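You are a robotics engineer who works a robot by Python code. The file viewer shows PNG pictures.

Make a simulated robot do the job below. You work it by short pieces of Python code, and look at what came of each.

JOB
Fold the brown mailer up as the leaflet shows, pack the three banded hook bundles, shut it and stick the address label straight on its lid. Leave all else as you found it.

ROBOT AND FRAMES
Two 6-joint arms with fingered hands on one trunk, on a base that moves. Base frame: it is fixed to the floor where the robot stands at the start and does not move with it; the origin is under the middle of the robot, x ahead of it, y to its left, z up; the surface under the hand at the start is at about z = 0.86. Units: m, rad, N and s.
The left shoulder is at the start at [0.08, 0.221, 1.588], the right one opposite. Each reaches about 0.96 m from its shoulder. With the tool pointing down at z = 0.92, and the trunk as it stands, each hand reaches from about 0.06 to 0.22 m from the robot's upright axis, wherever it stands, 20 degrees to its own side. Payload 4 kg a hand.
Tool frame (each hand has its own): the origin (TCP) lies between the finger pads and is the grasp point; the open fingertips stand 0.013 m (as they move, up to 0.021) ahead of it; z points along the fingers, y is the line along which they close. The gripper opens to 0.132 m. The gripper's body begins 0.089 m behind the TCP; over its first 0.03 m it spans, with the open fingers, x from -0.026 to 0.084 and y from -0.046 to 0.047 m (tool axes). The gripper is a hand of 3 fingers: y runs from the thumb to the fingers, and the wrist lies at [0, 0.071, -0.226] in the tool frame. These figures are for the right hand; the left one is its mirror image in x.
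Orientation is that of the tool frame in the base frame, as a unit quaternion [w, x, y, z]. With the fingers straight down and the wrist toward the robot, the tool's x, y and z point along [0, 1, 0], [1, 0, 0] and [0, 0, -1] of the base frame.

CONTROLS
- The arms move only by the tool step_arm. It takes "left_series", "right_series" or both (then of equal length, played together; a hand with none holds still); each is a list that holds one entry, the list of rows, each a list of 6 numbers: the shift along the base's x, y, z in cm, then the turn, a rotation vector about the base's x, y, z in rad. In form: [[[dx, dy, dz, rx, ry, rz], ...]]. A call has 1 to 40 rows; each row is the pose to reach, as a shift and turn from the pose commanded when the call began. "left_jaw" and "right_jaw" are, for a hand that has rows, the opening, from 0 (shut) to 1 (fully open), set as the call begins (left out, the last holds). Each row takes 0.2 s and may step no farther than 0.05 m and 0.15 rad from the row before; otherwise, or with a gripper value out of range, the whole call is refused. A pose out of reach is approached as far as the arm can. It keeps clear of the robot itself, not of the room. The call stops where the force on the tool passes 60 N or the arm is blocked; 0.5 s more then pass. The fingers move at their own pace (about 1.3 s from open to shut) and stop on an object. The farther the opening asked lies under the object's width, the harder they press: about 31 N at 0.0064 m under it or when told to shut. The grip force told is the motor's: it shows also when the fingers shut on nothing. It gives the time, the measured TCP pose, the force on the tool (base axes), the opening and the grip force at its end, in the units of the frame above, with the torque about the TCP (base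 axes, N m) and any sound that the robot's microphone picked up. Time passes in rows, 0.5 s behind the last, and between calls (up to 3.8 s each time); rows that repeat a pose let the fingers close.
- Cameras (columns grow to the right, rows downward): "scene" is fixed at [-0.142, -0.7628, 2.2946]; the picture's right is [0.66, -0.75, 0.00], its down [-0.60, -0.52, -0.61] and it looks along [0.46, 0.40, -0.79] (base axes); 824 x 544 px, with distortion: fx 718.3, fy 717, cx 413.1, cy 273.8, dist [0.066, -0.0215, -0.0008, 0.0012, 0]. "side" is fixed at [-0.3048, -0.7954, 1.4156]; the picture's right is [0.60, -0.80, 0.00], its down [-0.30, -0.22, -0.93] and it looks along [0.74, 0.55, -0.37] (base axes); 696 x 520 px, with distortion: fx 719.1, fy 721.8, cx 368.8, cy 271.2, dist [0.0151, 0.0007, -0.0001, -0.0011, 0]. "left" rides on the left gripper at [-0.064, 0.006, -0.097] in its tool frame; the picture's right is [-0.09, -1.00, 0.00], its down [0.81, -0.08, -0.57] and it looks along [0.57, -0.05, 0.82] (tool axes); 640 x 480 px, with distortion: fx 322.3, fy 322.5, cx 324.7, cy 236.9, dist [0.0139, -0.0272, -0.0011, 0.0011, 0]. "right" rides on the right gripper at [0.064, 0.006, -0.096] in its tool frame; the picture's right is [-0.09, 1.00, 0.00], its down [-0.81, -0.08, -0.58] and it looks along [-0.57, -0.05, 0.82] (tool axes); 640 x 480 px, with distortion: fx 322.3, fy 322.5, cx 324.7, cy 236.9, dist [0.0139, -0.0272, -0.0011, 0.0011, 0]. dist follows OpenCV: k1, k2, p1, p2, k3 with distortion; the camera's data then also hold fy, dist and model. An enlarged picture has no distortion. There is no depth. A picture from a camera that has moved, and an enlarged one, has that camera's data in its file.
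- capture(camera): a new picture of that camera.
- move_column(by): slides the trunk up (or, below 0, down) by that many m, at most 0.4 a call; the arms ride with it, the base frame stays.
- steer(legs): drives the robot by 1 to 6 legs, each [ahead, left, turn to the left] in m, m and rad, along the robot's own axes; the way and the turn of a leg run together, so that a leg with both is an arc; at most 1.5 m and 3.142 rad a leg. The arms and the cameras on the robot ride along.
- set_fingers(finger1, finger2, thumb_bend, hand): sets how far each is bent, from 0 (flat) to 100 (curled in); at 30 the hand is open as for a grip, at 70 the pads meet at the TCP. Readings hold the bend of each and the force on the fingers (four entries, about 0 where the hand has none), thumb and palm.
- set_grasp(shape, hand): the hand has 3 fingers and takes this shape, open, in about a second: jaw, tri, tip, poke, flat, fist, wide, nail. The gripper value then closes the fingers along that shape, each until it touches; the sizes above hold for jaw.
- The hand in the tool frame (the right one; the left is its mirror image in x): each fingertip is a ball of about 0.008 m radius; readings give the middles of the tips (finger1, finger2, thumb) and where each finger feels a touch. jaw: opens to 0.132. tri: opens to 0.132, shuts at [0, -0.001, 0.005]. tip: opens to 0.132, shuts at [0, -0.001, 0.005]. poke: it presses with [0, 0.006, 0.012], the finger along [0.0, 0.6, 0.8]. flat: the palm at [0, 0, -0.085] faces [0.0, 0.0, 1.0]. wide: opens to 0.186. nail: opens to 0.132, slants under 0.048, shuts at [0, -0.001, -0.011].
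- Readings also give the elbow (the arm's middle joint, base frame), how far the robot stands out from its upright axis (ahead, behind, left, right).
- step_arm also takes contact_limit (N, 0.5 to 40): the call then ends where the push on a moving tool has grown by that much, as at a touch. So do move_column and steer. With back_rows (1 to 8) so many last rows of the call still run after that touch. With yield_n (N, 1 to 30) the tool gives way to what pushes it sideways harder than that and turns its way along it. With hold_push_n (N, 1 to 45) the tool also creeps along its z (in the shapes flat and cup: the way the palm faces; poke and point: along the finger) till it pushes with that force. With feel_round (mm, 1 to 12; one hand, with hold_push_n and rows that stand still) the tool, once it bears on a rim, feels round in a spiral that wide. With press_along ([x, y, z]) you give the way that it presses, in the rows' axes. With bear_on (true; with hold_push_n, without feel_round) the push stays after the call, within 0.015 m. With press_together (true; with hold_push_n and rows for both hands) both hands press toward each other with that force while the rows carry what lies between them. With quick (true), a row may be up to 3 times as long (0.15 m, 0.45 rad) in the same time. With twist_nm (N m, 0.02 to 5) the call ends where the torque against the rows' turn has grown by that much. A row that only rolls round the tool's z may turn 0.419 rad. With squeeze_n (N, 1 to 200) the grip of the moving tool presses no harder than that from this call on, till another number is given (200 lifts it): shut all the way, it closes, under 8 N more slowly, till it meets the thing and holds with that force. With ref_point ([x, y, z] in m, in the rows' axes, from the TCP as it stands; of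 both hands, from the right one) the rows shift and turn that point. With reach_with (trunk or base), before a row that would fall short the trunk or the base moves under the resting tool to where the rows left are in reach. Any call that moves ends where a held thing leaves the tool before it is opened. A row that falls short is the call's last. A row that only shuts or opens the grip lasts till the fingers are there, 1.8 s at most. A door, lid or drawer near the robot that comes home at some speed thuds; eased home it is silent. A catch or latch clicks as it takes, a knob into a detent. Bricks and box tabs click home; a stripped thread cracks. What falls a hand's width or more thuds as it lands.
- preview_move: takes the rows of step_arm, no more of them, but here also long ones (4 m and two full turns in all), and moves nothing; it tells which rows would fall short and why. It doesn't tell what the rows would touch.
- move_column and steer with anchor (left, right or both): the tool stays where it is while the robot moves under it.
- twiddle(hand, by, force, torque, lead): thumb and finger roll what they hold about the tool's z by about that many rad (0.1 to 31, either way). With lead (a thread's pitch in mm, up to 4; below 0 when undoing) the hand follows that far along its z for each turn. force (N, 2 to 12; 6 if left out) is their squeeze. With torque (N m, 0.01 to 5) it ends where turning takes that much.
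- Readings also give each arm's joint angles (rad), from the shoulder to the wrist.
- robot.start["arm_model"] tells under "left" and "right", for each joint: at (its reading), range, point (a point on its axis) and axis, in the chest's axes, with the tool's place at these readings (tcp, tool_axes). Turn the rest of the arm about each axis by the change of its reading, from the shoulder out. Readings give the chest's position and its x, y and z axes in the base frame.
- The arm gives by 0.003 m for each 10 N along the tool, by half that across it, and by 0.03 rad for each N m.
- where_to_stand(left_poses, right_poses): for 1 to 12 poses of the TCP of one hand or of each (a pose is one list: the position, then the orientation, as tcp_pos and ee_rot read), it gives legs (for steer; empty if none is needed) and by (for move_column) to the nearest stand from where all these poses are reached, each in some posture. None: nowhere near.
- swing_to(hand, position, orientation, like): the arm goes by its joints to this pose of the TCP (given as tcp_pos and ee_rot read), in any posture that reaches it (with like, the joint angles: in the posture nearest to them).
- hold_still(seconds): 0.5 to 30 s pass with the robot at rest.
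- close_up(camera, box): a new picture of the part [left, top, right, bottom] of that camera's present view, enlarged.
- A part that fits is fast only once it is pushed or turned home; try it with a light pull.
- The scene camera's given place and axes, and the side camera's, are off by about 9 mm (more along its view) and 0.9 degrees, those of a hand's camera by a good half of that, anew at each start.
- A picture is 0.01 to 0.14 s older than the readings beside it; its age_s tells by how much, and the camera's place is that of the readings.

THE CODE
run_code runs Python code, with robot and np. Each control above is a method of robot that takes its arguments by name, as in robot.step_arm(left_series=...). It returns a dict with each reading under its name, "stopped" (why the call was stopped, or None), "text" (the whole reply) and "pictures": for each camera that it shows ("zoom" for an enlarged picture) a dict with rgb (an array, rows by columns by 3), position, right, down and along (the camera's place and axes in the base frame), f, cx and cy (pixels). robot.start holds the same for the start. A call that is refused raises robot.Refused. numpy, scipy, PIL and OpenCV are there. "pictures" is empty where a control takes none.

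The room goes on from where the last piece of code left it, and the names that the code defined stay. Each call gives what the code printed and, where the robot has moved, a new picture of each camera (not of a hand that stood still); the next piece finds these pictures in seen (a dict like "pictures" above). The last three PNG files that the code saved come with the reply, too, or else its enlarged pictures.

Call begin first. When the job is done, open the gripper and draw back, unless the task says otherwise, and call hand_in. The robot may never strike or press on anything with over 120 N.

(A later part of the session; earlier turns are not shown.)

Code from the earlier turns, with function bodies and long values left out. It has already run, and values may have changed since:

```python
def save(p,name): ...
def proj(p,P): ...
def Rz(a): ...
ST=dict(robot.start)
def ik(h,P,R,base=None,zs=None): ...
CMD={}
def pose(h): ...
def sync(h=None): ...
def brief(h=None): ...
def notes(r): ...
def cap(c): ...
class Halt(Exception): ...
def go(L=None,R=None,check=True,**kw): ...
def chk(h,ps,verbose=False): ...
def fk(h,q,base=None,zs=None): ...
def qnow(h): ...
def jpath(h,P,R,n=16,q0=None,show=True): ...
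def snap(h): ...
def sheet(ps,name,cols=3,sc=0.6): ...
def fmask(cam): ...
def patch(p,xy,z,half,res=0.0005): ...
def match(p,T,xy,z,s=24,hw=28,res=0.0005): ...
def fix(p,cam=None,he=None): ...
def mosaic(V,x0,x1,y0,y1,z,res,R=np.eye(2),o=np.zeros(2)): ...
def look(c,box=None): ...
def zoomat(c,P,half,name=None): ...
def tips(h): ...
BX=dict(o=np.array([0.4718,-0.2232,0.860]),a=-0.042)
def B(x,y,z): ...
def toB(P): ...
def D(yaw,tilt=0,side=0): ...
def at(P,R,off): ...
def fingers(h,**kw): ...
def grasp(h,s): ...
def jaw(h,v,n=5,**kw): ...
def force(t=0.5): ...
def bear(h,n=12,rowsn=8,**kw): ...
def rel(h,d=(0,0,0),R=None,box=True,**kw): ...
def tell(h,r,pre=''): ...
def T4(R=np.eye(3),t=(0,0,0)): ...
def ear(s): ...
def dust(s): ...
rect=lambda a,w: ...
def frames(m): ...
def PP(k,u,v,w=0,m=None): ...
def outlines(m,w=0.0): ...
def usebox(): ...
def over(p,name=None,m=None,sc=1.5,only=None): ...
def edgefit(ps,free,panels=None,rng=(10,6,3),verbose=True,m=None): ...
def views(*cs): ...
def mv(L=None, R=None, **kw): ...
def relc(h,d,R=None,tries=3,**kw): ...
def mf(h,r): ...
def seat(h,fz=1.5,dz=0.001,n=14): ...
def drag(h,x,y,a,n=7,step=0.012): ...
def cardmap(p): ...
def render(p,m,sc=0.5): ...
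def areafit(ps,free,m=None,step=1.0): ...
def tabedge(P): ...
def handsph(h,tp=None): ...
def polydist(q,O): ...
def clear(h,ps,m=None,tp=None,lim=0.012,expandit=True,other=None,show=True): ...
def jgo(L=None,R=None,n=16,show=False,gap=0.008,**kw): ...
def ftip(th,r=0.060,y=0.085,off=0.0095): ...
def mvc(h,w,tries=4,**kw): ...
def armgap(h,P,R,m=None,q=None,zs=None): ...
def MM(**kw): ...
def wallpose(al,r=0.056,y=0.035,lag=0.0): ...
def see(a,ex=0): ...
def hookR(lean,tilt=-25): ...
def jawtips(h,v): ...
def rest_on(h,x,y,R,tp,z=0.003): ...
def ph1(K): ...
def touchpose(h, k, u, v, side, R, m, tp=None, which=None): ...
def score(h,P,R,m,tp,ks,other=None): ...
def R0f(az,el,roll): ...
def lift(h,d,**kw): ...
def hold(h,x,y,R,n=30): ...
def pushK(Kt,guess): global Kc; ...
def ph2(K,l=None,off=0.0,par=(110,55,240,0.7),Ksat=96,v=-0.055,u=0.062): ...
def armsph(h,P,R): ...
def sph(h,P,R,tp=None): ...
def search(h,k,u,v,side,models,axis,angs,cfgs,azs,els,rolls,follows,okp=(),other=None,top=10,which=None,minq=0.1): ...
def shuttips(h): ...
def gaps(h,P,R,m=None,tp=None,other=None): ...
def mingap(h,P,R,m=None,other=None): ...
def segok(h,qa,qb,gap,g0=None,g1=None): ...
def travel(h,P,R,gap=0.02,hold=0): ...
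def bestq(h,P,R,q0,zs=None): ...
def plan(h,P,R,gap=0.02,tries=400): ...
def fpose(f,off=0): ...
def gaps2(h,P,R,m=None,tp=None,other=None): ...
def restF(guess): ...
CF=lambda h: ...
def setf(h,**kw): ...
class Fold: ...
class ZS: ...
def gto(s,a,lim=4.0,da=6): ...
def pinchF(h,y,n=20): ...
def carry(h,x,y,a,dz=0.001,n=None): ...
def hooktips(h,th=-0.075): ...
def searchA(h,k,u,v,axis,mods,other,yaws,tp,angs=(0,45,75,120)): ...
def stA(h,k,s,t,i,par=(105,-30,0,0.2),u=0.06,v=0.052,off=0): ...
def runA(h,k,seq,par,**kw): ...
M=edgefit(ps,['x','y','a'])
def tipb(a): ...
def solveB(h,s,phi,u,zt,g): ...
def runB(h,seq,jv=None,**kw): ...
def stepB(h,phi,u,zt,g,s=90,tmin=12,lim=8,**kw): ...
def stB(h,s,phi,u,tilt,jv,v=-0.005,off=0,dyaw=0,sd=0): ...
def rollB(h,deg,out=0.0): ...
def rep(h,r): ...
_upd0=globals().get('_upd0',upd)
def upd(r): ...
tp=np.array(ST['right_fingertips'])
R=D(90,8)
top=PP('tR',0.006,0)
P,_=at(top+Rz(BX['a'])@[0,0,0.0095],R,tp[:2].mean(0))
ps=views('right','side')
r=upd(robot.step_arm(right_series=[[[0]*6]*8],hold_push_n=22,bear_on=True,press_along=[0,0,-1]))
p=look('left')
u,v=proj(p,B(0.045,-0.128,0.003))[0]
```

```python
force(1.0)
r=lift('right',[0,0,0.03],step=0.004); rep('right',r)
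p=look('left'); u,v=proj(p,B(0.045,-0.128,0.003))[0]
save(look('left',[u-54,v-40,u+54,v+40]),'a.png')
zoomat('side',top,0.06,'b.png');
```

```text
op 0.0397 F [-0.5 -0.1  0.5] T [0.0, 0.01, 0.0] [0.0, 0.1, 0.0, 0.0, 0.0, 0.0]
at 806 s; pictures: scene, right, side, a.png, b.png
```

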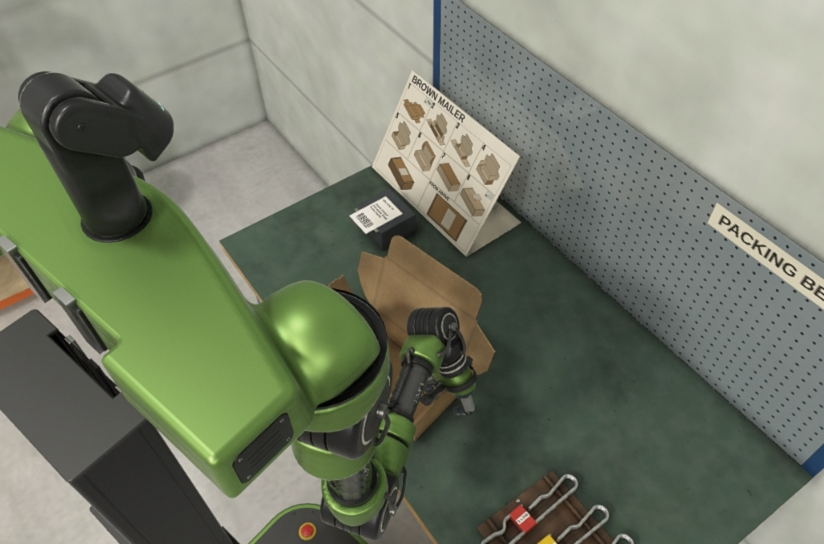

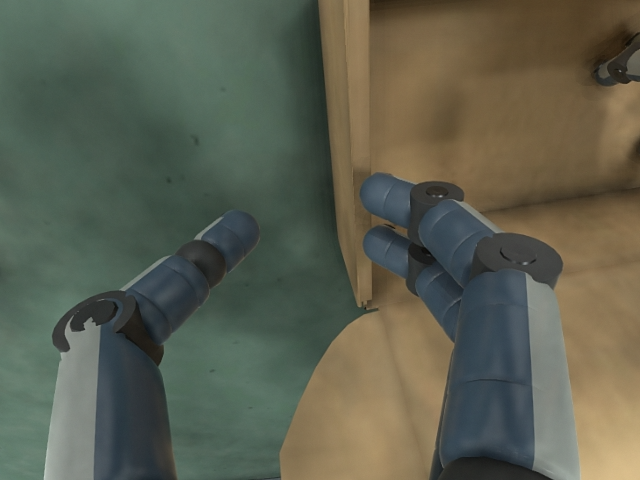

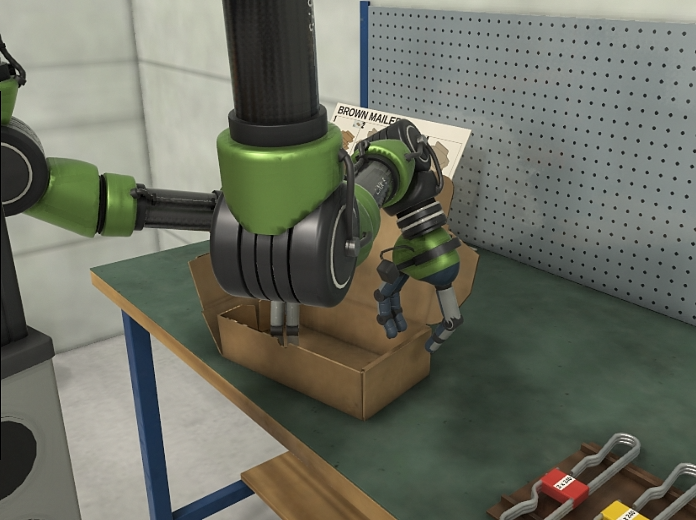

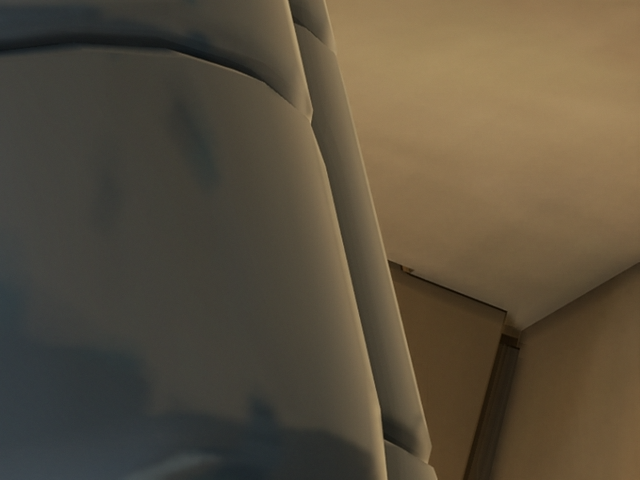

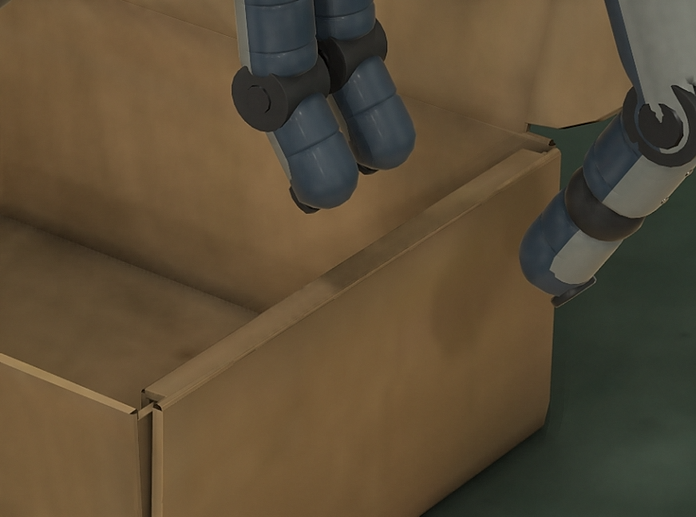

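```python
M.update(sR=89,tR=88,iR=92,z=0,y=-0.1672); usebox()
r=lift('left',[0,0,0.10],step=0.015); brief('left')
ps=views()
m=edgefit(ps,['x','y','a','sL','iL','eFL','eKL'])
over(ps[0],'a.png',m); over(ps[2],'b.png',m)
```

```text
! left off by 0.0134 m 0.011 rad
L p [ 0.4288 -0.0933  0.9642] z [-0.    0.01 -1.  ] y [-0.79 -0.61 -0.  ] F [0.5, 0.0, -0.2] op 0.0652 fing [0.1, 0.0, 0.0, 0.1, 0.1, 0.0]
{'x': 0.4327, 'y': -0.171, 'a': -1.1, 'sL': 49.2, 'iL': 13.9, 'eFL': 91.5, 'eKL': 91.6} n [143, 201, 45, 54] med 1.1
at 809 s; pictures: scene, left, side, a.png, b.png
```

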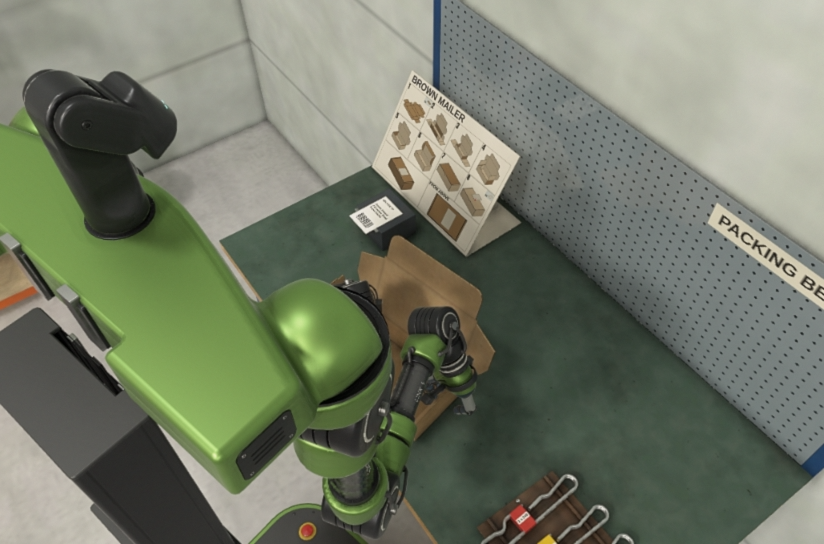

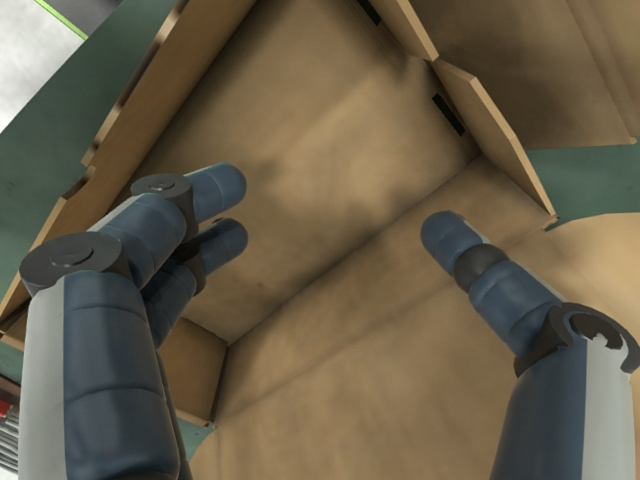

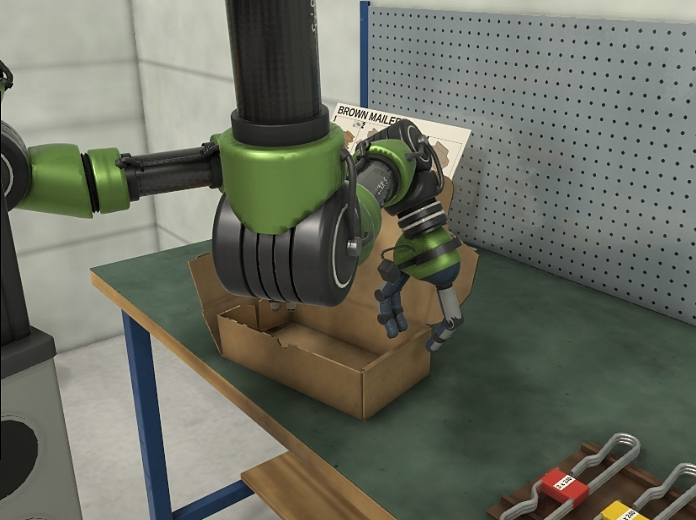

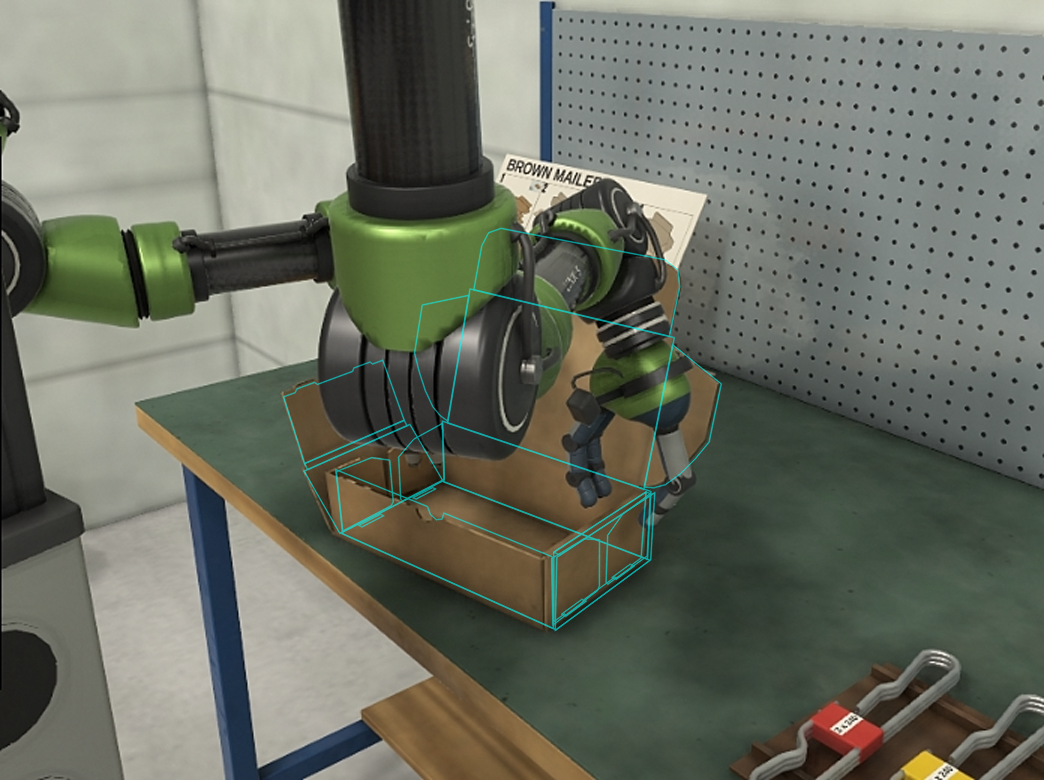

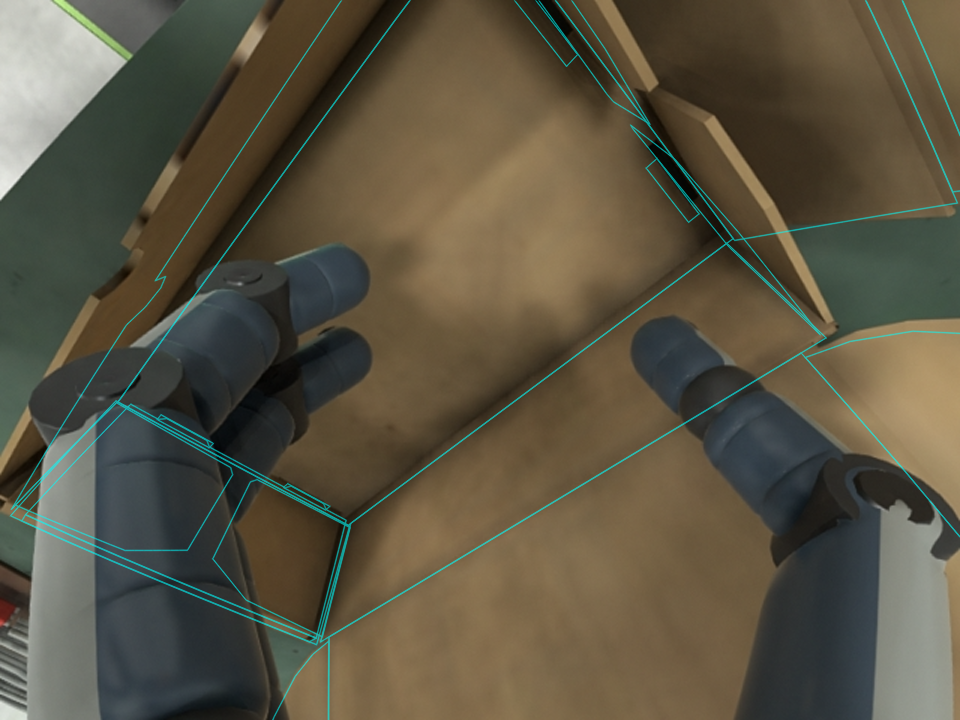

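```python
m=MM(eFL=82,eKL=80)
m=edgefit([ps[2]],['x','y','a','eFL','eKL','sL','F','K'],m=m,rng=(8,5,3))
over(ps[0],'a.png',m); over(ps[2],'b.png',m)
```

```text
{'x': 0.4276, 'y': -0.1653, 'a': -1.4, 'eFL': 82.0, 'eKL': 85.4, 'sL': 59.9, 'F': 85.2, 'K': 86.7} n [58] med 0.34
at 809 s; pictures: a.png, b.png
```

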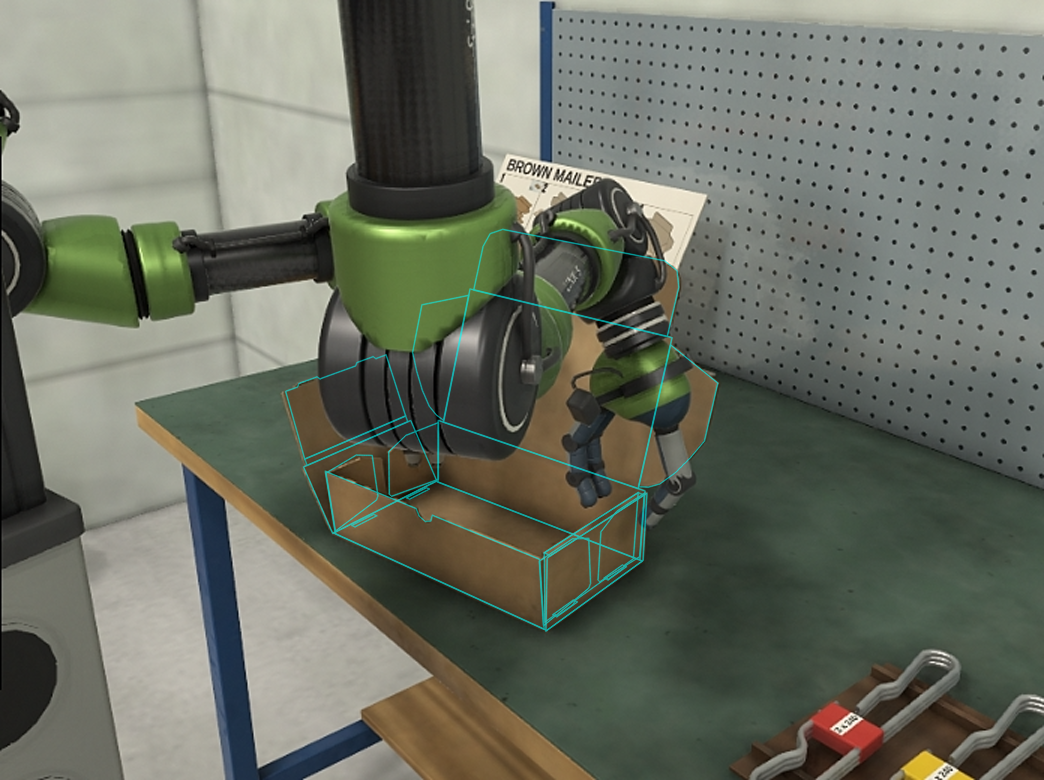

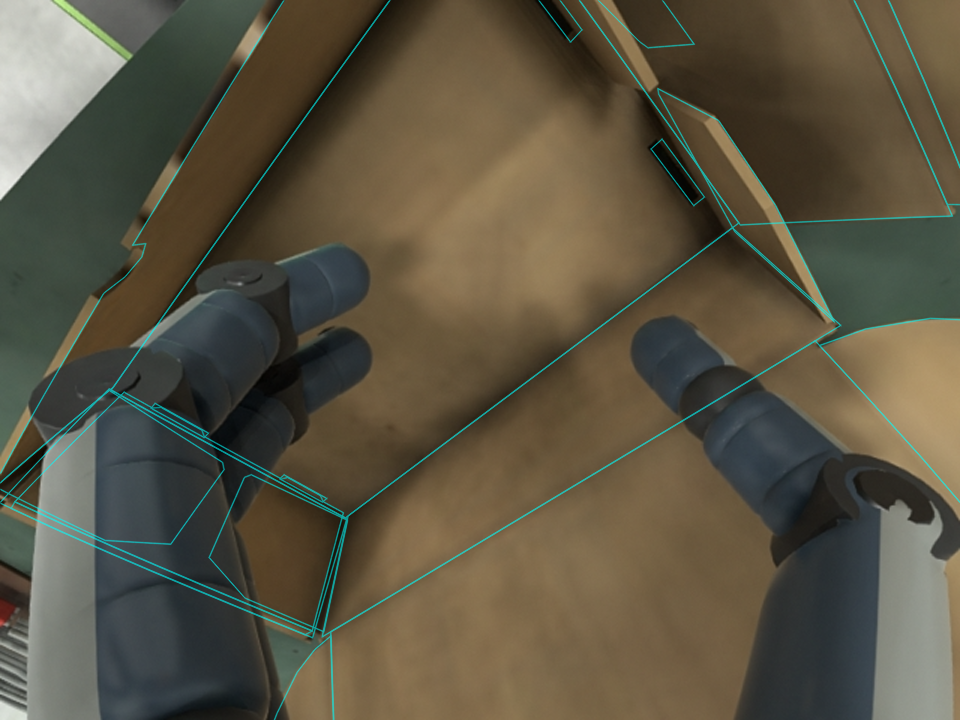

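```python
M.update({k:m[k] for k in ('x','y','a','eKL','sL','F','K')}); M.update(eFL=89); usebox()
jaw('left',0.59,4)
(P,R),mm,tp,th=stB('left',59.9,12,0.055,60,0.59,off=0.02); print(P,{k:(round(d*1e3),str(n)) for k,(d,n) in gaps('left',P,R).items() if d<0.03})
for phi,u,zt,g in [(45,.055,.045,.004),(90,.055,.04,.003),(135,.05,.034,.002),(180,.043,.032,0)]:
    tl,jv=solveB('left',90,phi,u,zt,g); tl=max(tl,8)
    (P_,R_),mm,tp,th=stB('left',90,phi,u,tl,jv)
    print(phi,[(round(x,2),q.round(1)) for x,q in ik('left',P_,R_)][:1])
    for y0,yw in ((-0.065,140),(-0.07,150),(-0.07,160)):
        Ph,Rh=rest_on('right',0,y0,D(yw),jawtips('right',0.5))
        print('    ',y0,yw,gaps('left',P_,R_,mm,tp,other=(Ph,Rh))['hand'])
for y0,yw in ((-0.065,140),(-0.07,150),(-0.07,160)):
    Ph,Rh=rest_on('right',0,y0,D(yw),jawtips('right',0.5)); print(y0,yw,{k:(round(d*1e3),str(n)) for k,(d,n) in gaps('right',Ph,Rh,tp=jawtips('right',0.5)).items() if d<0.02},ik('right',Ph,Rh)[:1])
```

```text
[0.4287 0.0893 0.9379] {'iL': (19, 'f2_d'), 'table': (27, 'th_d')}
45 [(0.47, array([ 0.3, -0. ,  1.5,  0.3, -1.5, -1.9]))]
     -0.065 140 (np.float64(0.09879597790733599), np.str_('f1_m'))
     -0.07 150 (np.float64(0.1127176964744207), np.str_('f1_m'))
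     -0.07 160 (np.float64(0.12331251390887557), np.str_('f1_m'))
90 [(0.49, array([-0. , -0.1,  1.6, -0.1, -1.5, -1.6]))]
     -0.065 140 (np.float64(0.08259044815141454), np.str_('f1_d'))
     -0.07 150 (np.float64(0.09395133996461598), np.str_('f1_d'))
     -0.07 160 (np.float64(0.0996022039949826), np.str_('f1_m'))
135 [(0.42, array([-0.2, -0.1,  1.5, -0.5, -1.6, -1.3]))]
     -0.065 140 (np.float64(0.022613715361499278), np.str_('wrist'))
     -0.07 150 (np.float64(0.038661673258985674), np.str_('wrist'))
     -0.07 160 (np.float64(0.050627304104723464), np.str_('wrist'))
180 [(0.43, array([-0.2, -0.1,  1.5, -0.5, -1.6, -1.3]))]
     -0.065 140 (np.float64(0.016546976117913444), np.str_('wrist'))
     -0.07 150 (np.float64(0.03290260057492567), np.str_('wrist'))
     -0.07 160 (np.float64(0.04505861332952624), np.str_('wrist'))
-0.065 140 {'base': (0, 'f1_d'), 'F': (15, 'f1_p'), 'table': (3, 'f1_d'), 'hand': (-16, 'wrist')} [(0.7115145085620558, array([-0.6888,  0.0327,  1.3158, -0.7193, -1.2956, -1.551 ]))]
-0.07 150 {'base': (0, 'f1_d'), 'F': (10, 'f1_p'), 'K': (17, 'th_p'), 'table': (3, 'f1_d'), 'hand': (-8, 'wrist')} [(0.8315264122173487, array([-0.6697, -0.0094,  1.3635, -0.7105, -1.1756, -1.7058]))]
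-0.07 160 {'base': (0, 'f1_d'), 'F': (8, 'f1_p'), 'K': (12, 'th_p'), 'lid': (17, 'th_p'), 'table': (3, 'f1_d'), 'hand': (-1, 'wrist')} [(0.9485702210188451, array([-0.6545, -0.0398,  1.3965, -0.6807, -1.0586, -1.866 ]))]
at 810 s; pictures: scene, left, side
```

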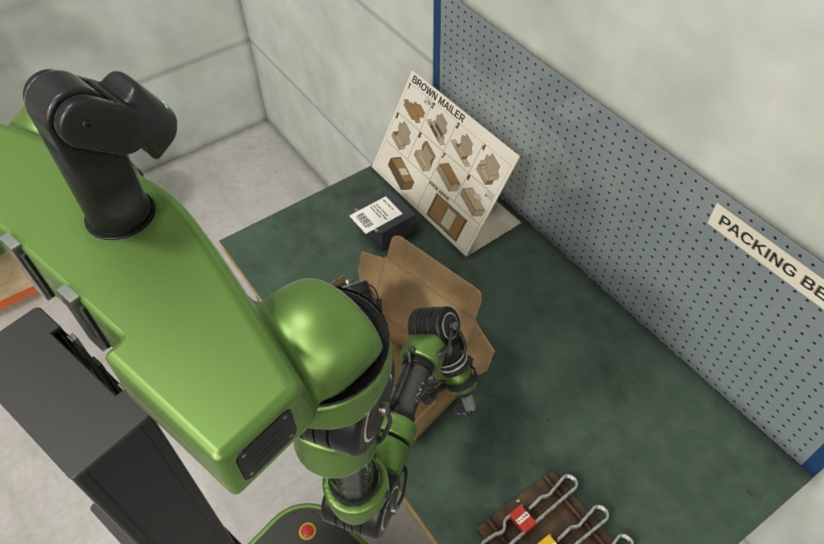

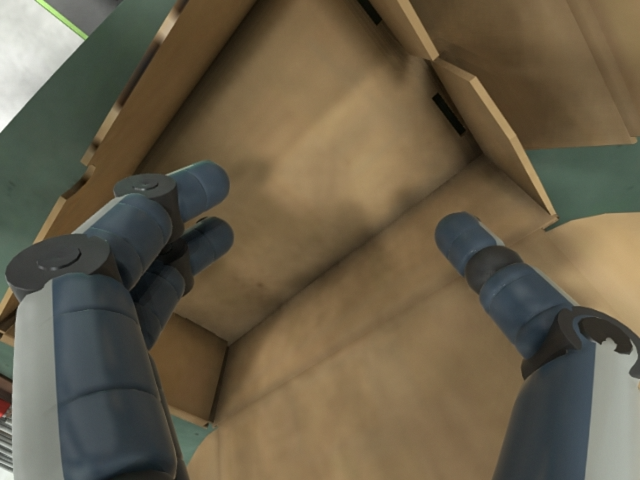

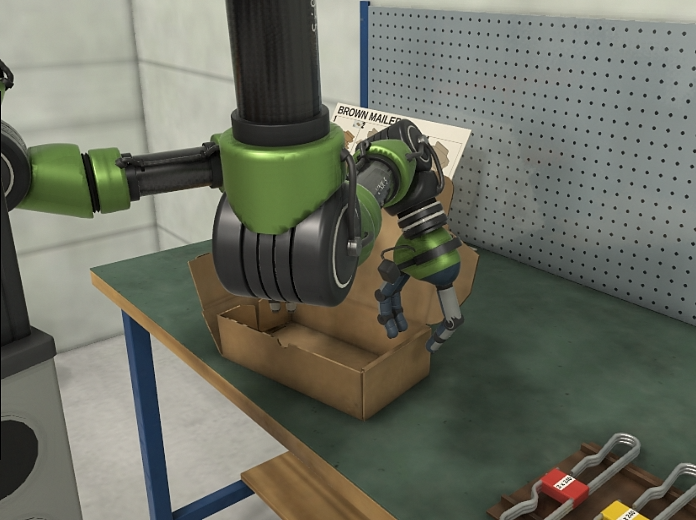

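```python
travel('left',P,R,gap=0.015); brief('left')
jaw('right',0.5,4)
Ph,Rh=rest_on('right',0.002,-0.07,D(150),None)
travel('right',Ph+[0,0,0.085],Rh,gap=0.008)
hold('right',0.002,-0.07,Rh,28)
ps=views()
m=edgefit([ps[2]],['x','y','z','sL','iL'],rng=(10,6,3),panels=['sL','iL','tL','dL'])
over(ps[0],'a.png',m); over(ps[2],'b.png',m); over(ps[3],'c.png',m)
```

```text
L p [0.4305 0.088  0.9382] z [-0.02 -0.87 -0.5 ] y [-0.01 -0.5   0.87] F [-0.8, 0.2, 0.6] op 0.0765 fing [0.1, 0.1, 0.1, 0.0, 0.0, 0.0]
holding [-4.6, -5.3, 28.5] [6.3, 13.5, 0.1, 0.0, 8.8, 0.0]
{'x': 0.4287, 'y': -0.1676, 'z': 0.0003, 'sL': 59.2, 'iL': 1.9} n [36] med 0.18
at 825 s; pictures: scene, right, left, side, a.png, b.png, c.png
```

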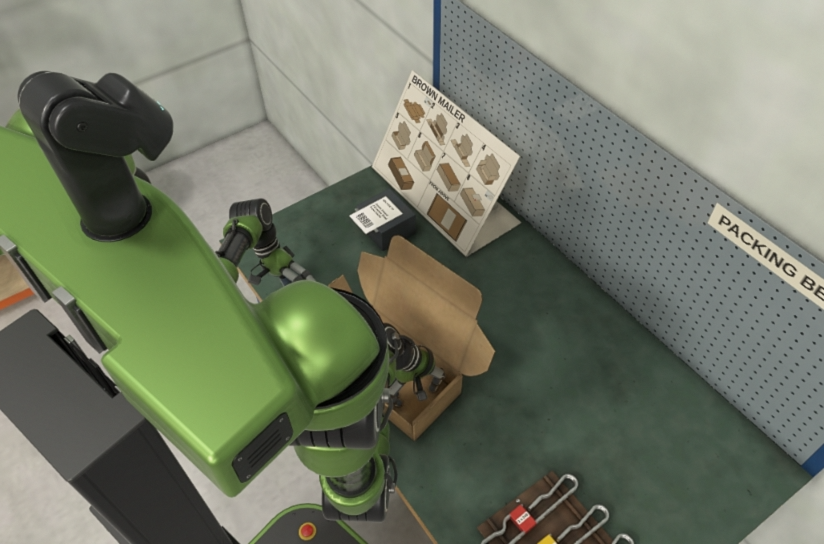

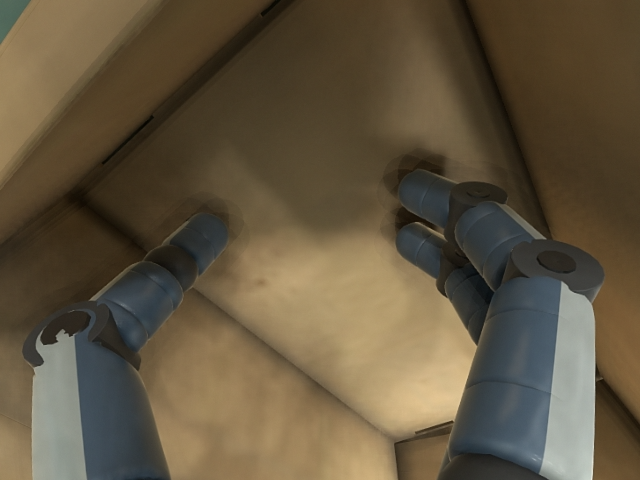

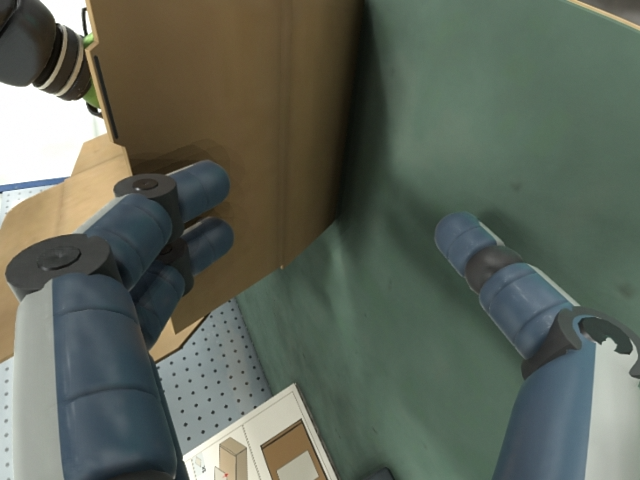

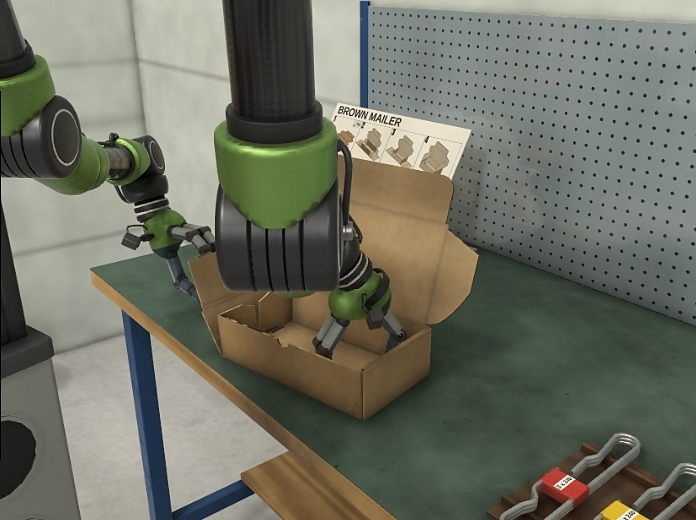

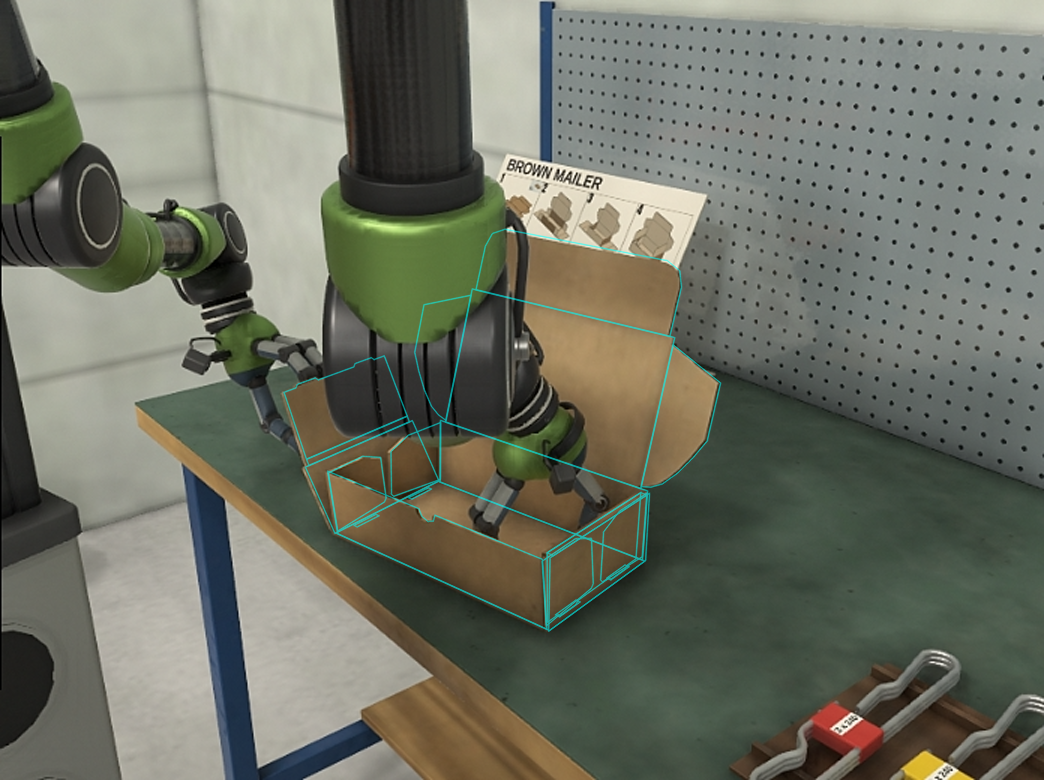

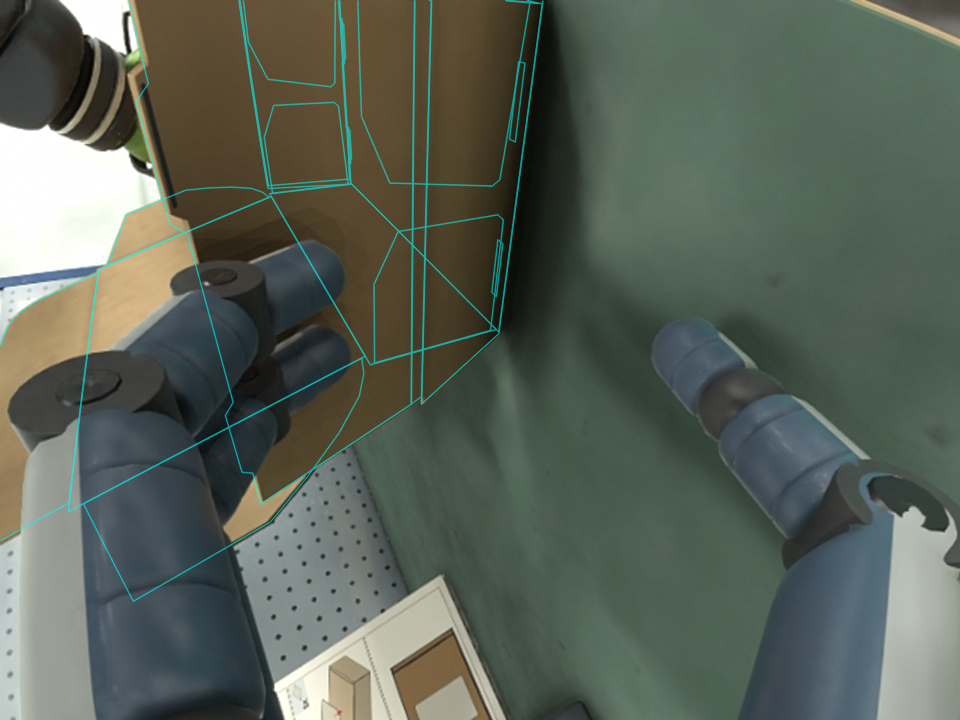

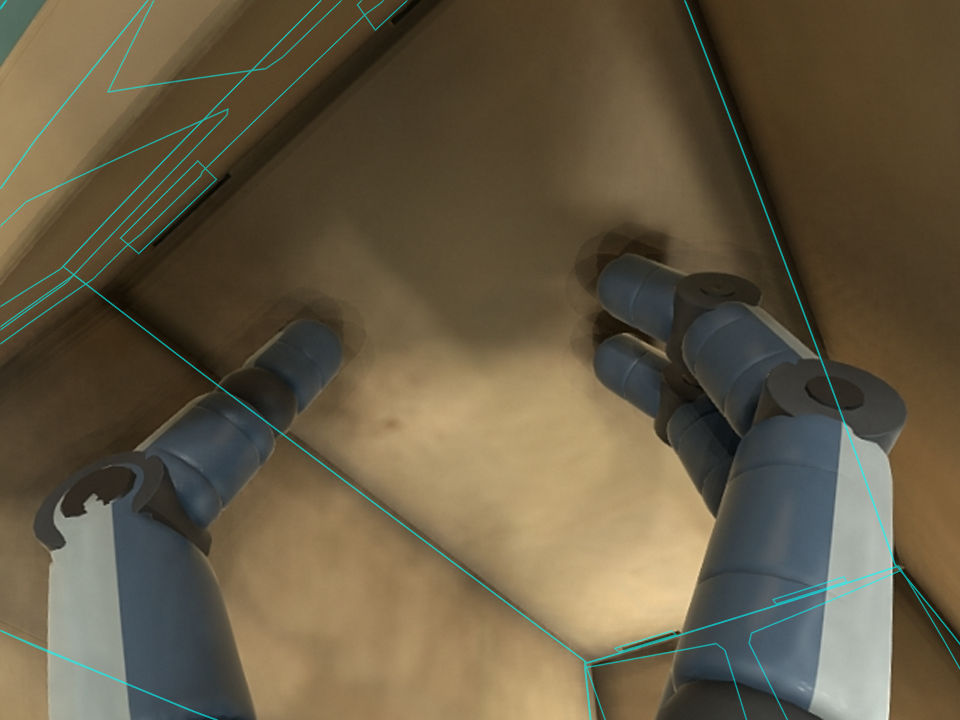

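```python
sync('left'); M.update(x=0.428,y=-0.167,z=0.0005); usebox()
mm,r=runB('left',[(59.5,12,.055,60,.59),(70,14,.055,60,.59),(80,14,.055,60,.59),(90,14,.055,60,.59),(90,30,.055,60,.59),(90,45,.055,60,.59)],contact_limit=6)
if not r['stopped']:
  for a in [(60,.055,.045,.004),(75,.055,.042,.003),(90,.055,.04,.003)]:
    mm,r=stepB('left',*a,squeeze_n=10,lim=6)
    if r['stopped']: break
ps=views('side','left'); over(ps[0],'a.png',mm); over(ps[1],'c.png',mm); print(CMD['left'][0]-pose('left')[0])
```

```text
left gaps: iL -0mm(f1_d@0/6)
(90, 45) th [0.0449 0.0029] F [0.4 2.3 0.4] [2.1, 0.0, 0.0, 0.0, 0.0, 0.0] op 0.0762  
left gaps: clear
(90, 60) th [0.045 0.004] F [-0.5  1.5  1.3] [0.4, 1.5, 0.1, 0.0, 0.0, 0.0] op 0.0763  
left gaps: iL -0mm(f1_d@0/1)
(90, 75) th [0.042 0.003] F [0.6 1.3 1.5] [1.2, 0.7, 0.0, 0.1, 0.0, 0.1] op 0.0742  
left gaps: iL -0mm(f1_d@0/1)
(90, 90) th [0.04  0.003] F [0.1 1.2 1.7] [0.9, 0.9, 0.0, 0.1, 0.0, 0.1] op 0.0708  
[-0.0006  0.001   0.0003]
at 834 s; pictures: scene, left, side, a.png, c.png
```

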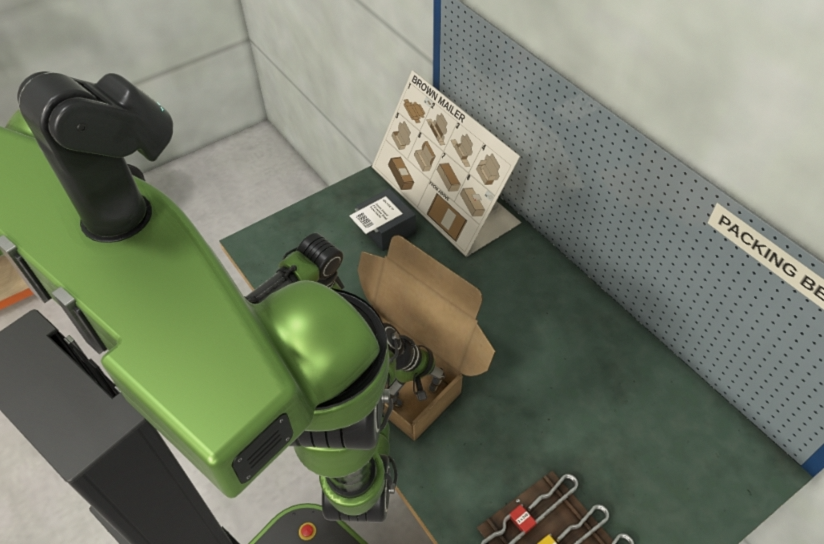

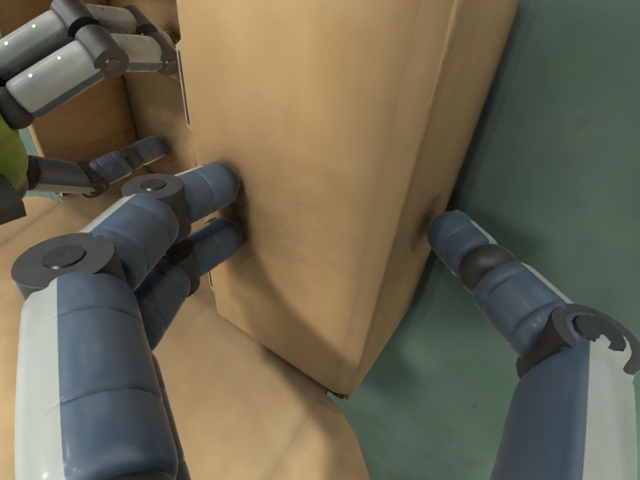

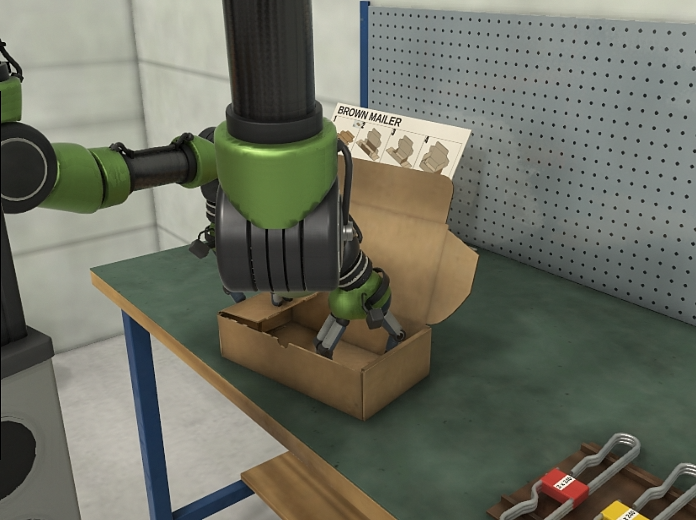

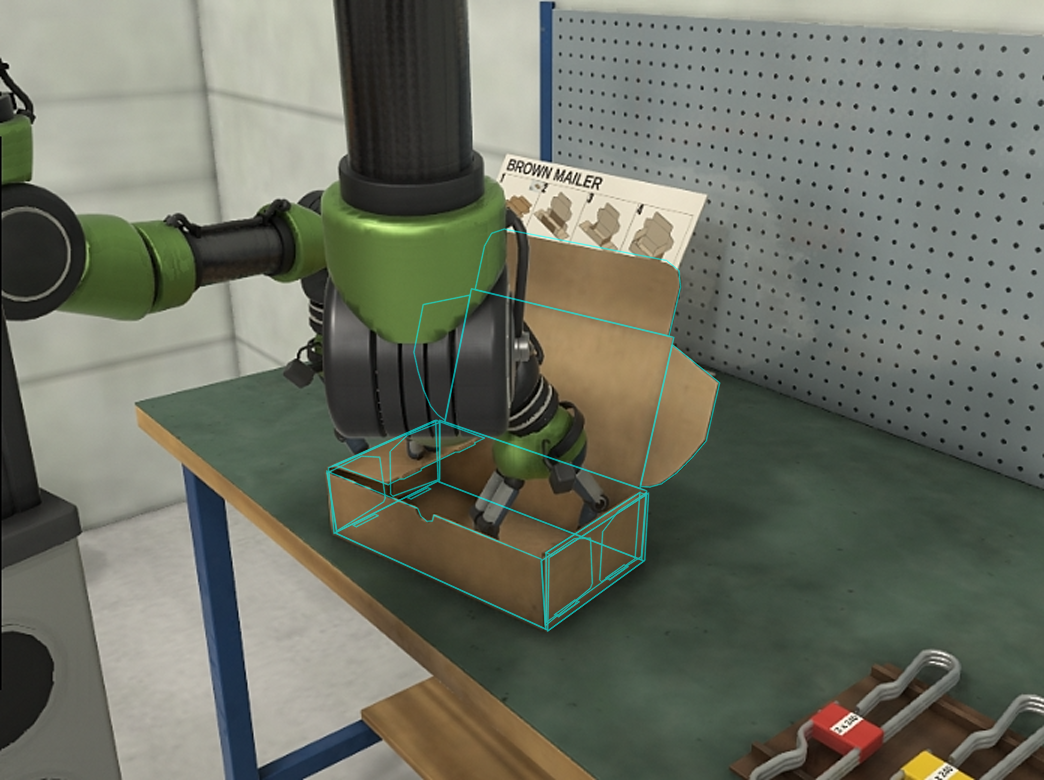

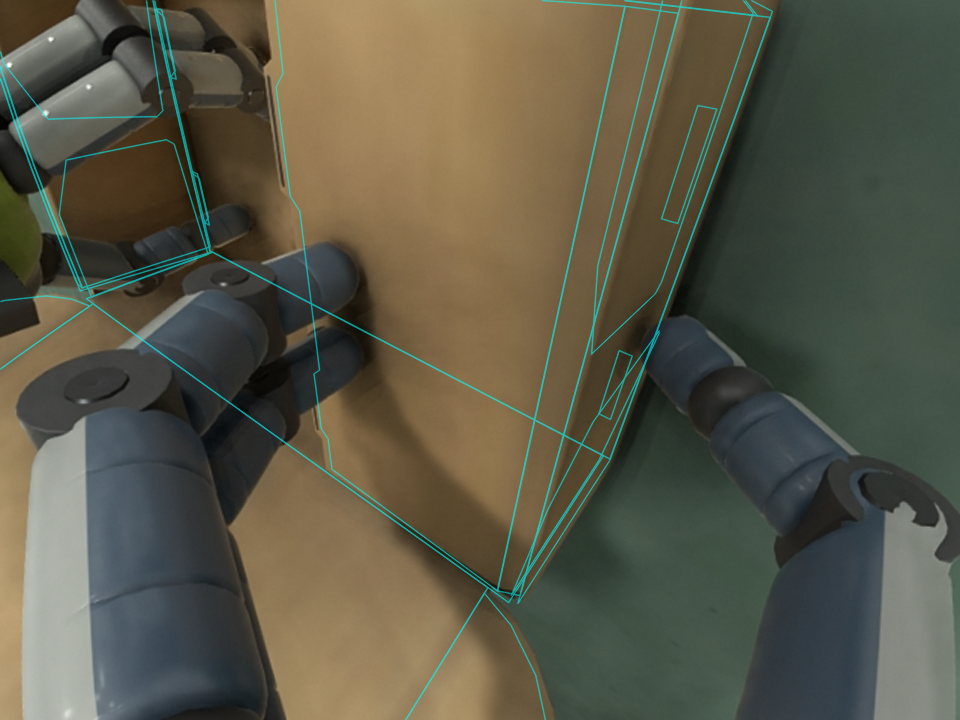

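```python
for a in [(105,.055,.038,.002),(120,.053,.036,.002),(132,.052,.036,.001),(145,.05,.035,.001),(156,.049,.034,.001),(165,.048,.034,.001)]:
    mm,r=stepB('left',*a,lim=6,tmin=8)
    if r['stopped']: break
print(gaps('left',*pose('left'))['hand'])
def tabL(name='a.png'):
    p=look('right'); u,v=proj(p,B(0.045,0.128,0.003))[0]
    u=np.clip(u,54,585); v=np.clip(v,40,439)
    save(look('right',[u-54,v-40,u+54,v+40]),name)
tabL(); zoomat('side',B(-0.02,0.135,0.05),0.1,'b.png');
```

```text
left gaps: clear
(90, 105) th [0.038 0.002] F [0.1 0.4 1.5] [0.9, 0.8, 0.1, 0.0, 0.0, 0.0] op 0.0644  
left gaps: iL -0mm(f1_d@0/1)
(90, 120) th [0.036 0.002] F [-0.6  1.2  2.3] [0.9, 0.7, 0.0, 0.0, 2.6, 0.0] op 0.0492  
left gaps: iL -0mm(f2_d@0/1), hand 30mm(wrist@0/1)
(90, 132) th [0.036 0.001] F [1.1 1.5 2.8] [0.3, 1.2, 0.1, 0.0, 1.4, 0.0] op 0.0452  
left gaps: hand 20mm(wrist@0/1)
(90, 145) th [0.0329 0.001 ] F [-1.1 -0.1  2. ] [1.4, 1.6, 0.1, 0.0, 4.7, 0.0] op 0.0363  
left gaps: hand 23mm(wrist@0/1)
(90, 156) th [0.0286 0.001 ] F [0.5 2.7 3.4] [0.6, 1.4, 0.1, 0.1, 3.1, 0.0] op 0.0279  
left gaps: iL -0mm(f1_d@0/1), hand 25mm(wrist@0/1)
(90, 165) th [0.0266 0.001 ] F [-0.3  0.1  2. ] [4.0, 4.4, 0.0, 0.0, 7.1, 0.1] op 0.0235  
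(np.float64(0.02760575910386606), np.str_('wrist'))
at 842 s; pictures: scene, left, side, a.png, b.png
```

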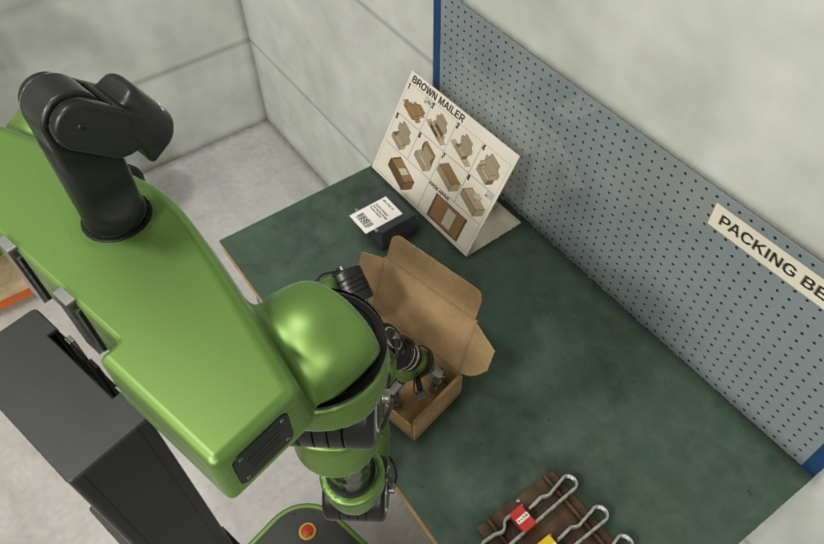

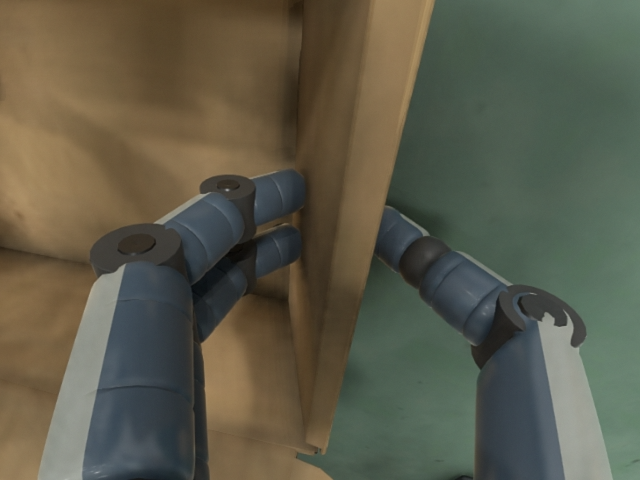

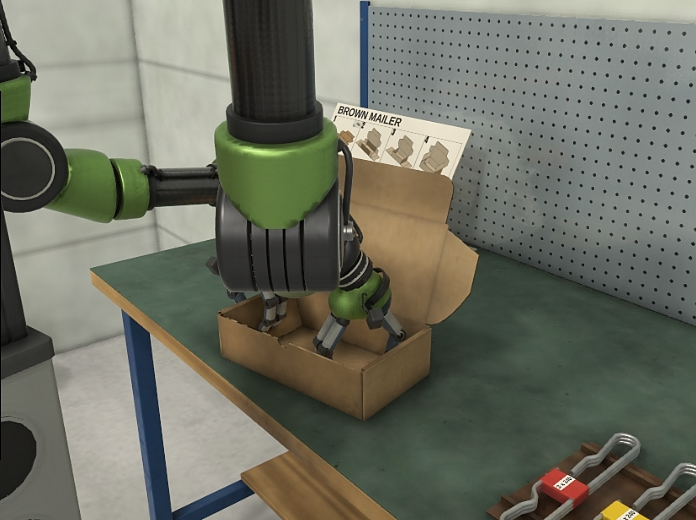

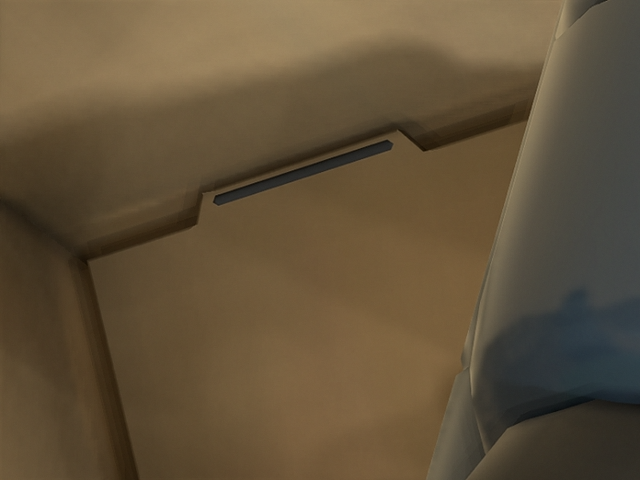

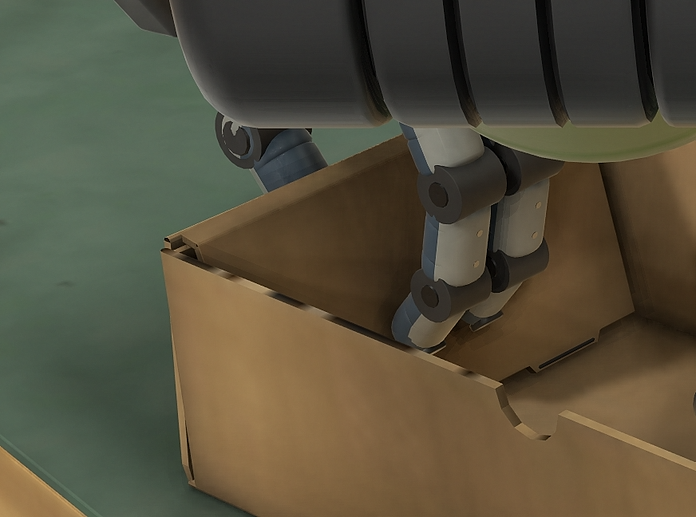

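```python
r=mvc('left',(CMD['left'][0]+Rz(BX['a'])@[0,0.003,0],CMD['left'][1]),step=0.002,hold=4,left_jaw=0.0,squeeze_n=200); rep('left',r)
for i in range(3):
    if ST['left_opening']<0.0165: break
    r=rollB('left',4,0.0005)
tabL(); zoomat('side',B(-0.02,0.135,0.05),0.1,'b.png');
```

```text
op 0.0235 F [-0.4 -3.4  2. ] T [-0.14, -0.01, -0.02] [13.7, 14.4, 0.0, 0.0, 23.7, 0.0]  
op 0.0223 F [ 0.7 -2.8  0.2] T [0.02, 0.0, -0.01] [12.2, 12.6, 0.0, 0.1, 21.9, 0.1]  
op 0.0181 F [ 1.1  2.9 -0.8] T [0.12, -0.02, -0.02] [9.4, 10.3, 0.0, 0.1, 23.2, 0.1]  
op 0.0175 F [ 1.8  2.3 -2.6] T [0.19, -0.01, 0.02] [9.9, 10.8, 0.1, 0.0, 23.2, 0.0]
at 849 s; pictures: scene, left, side, a.png, b.png
```

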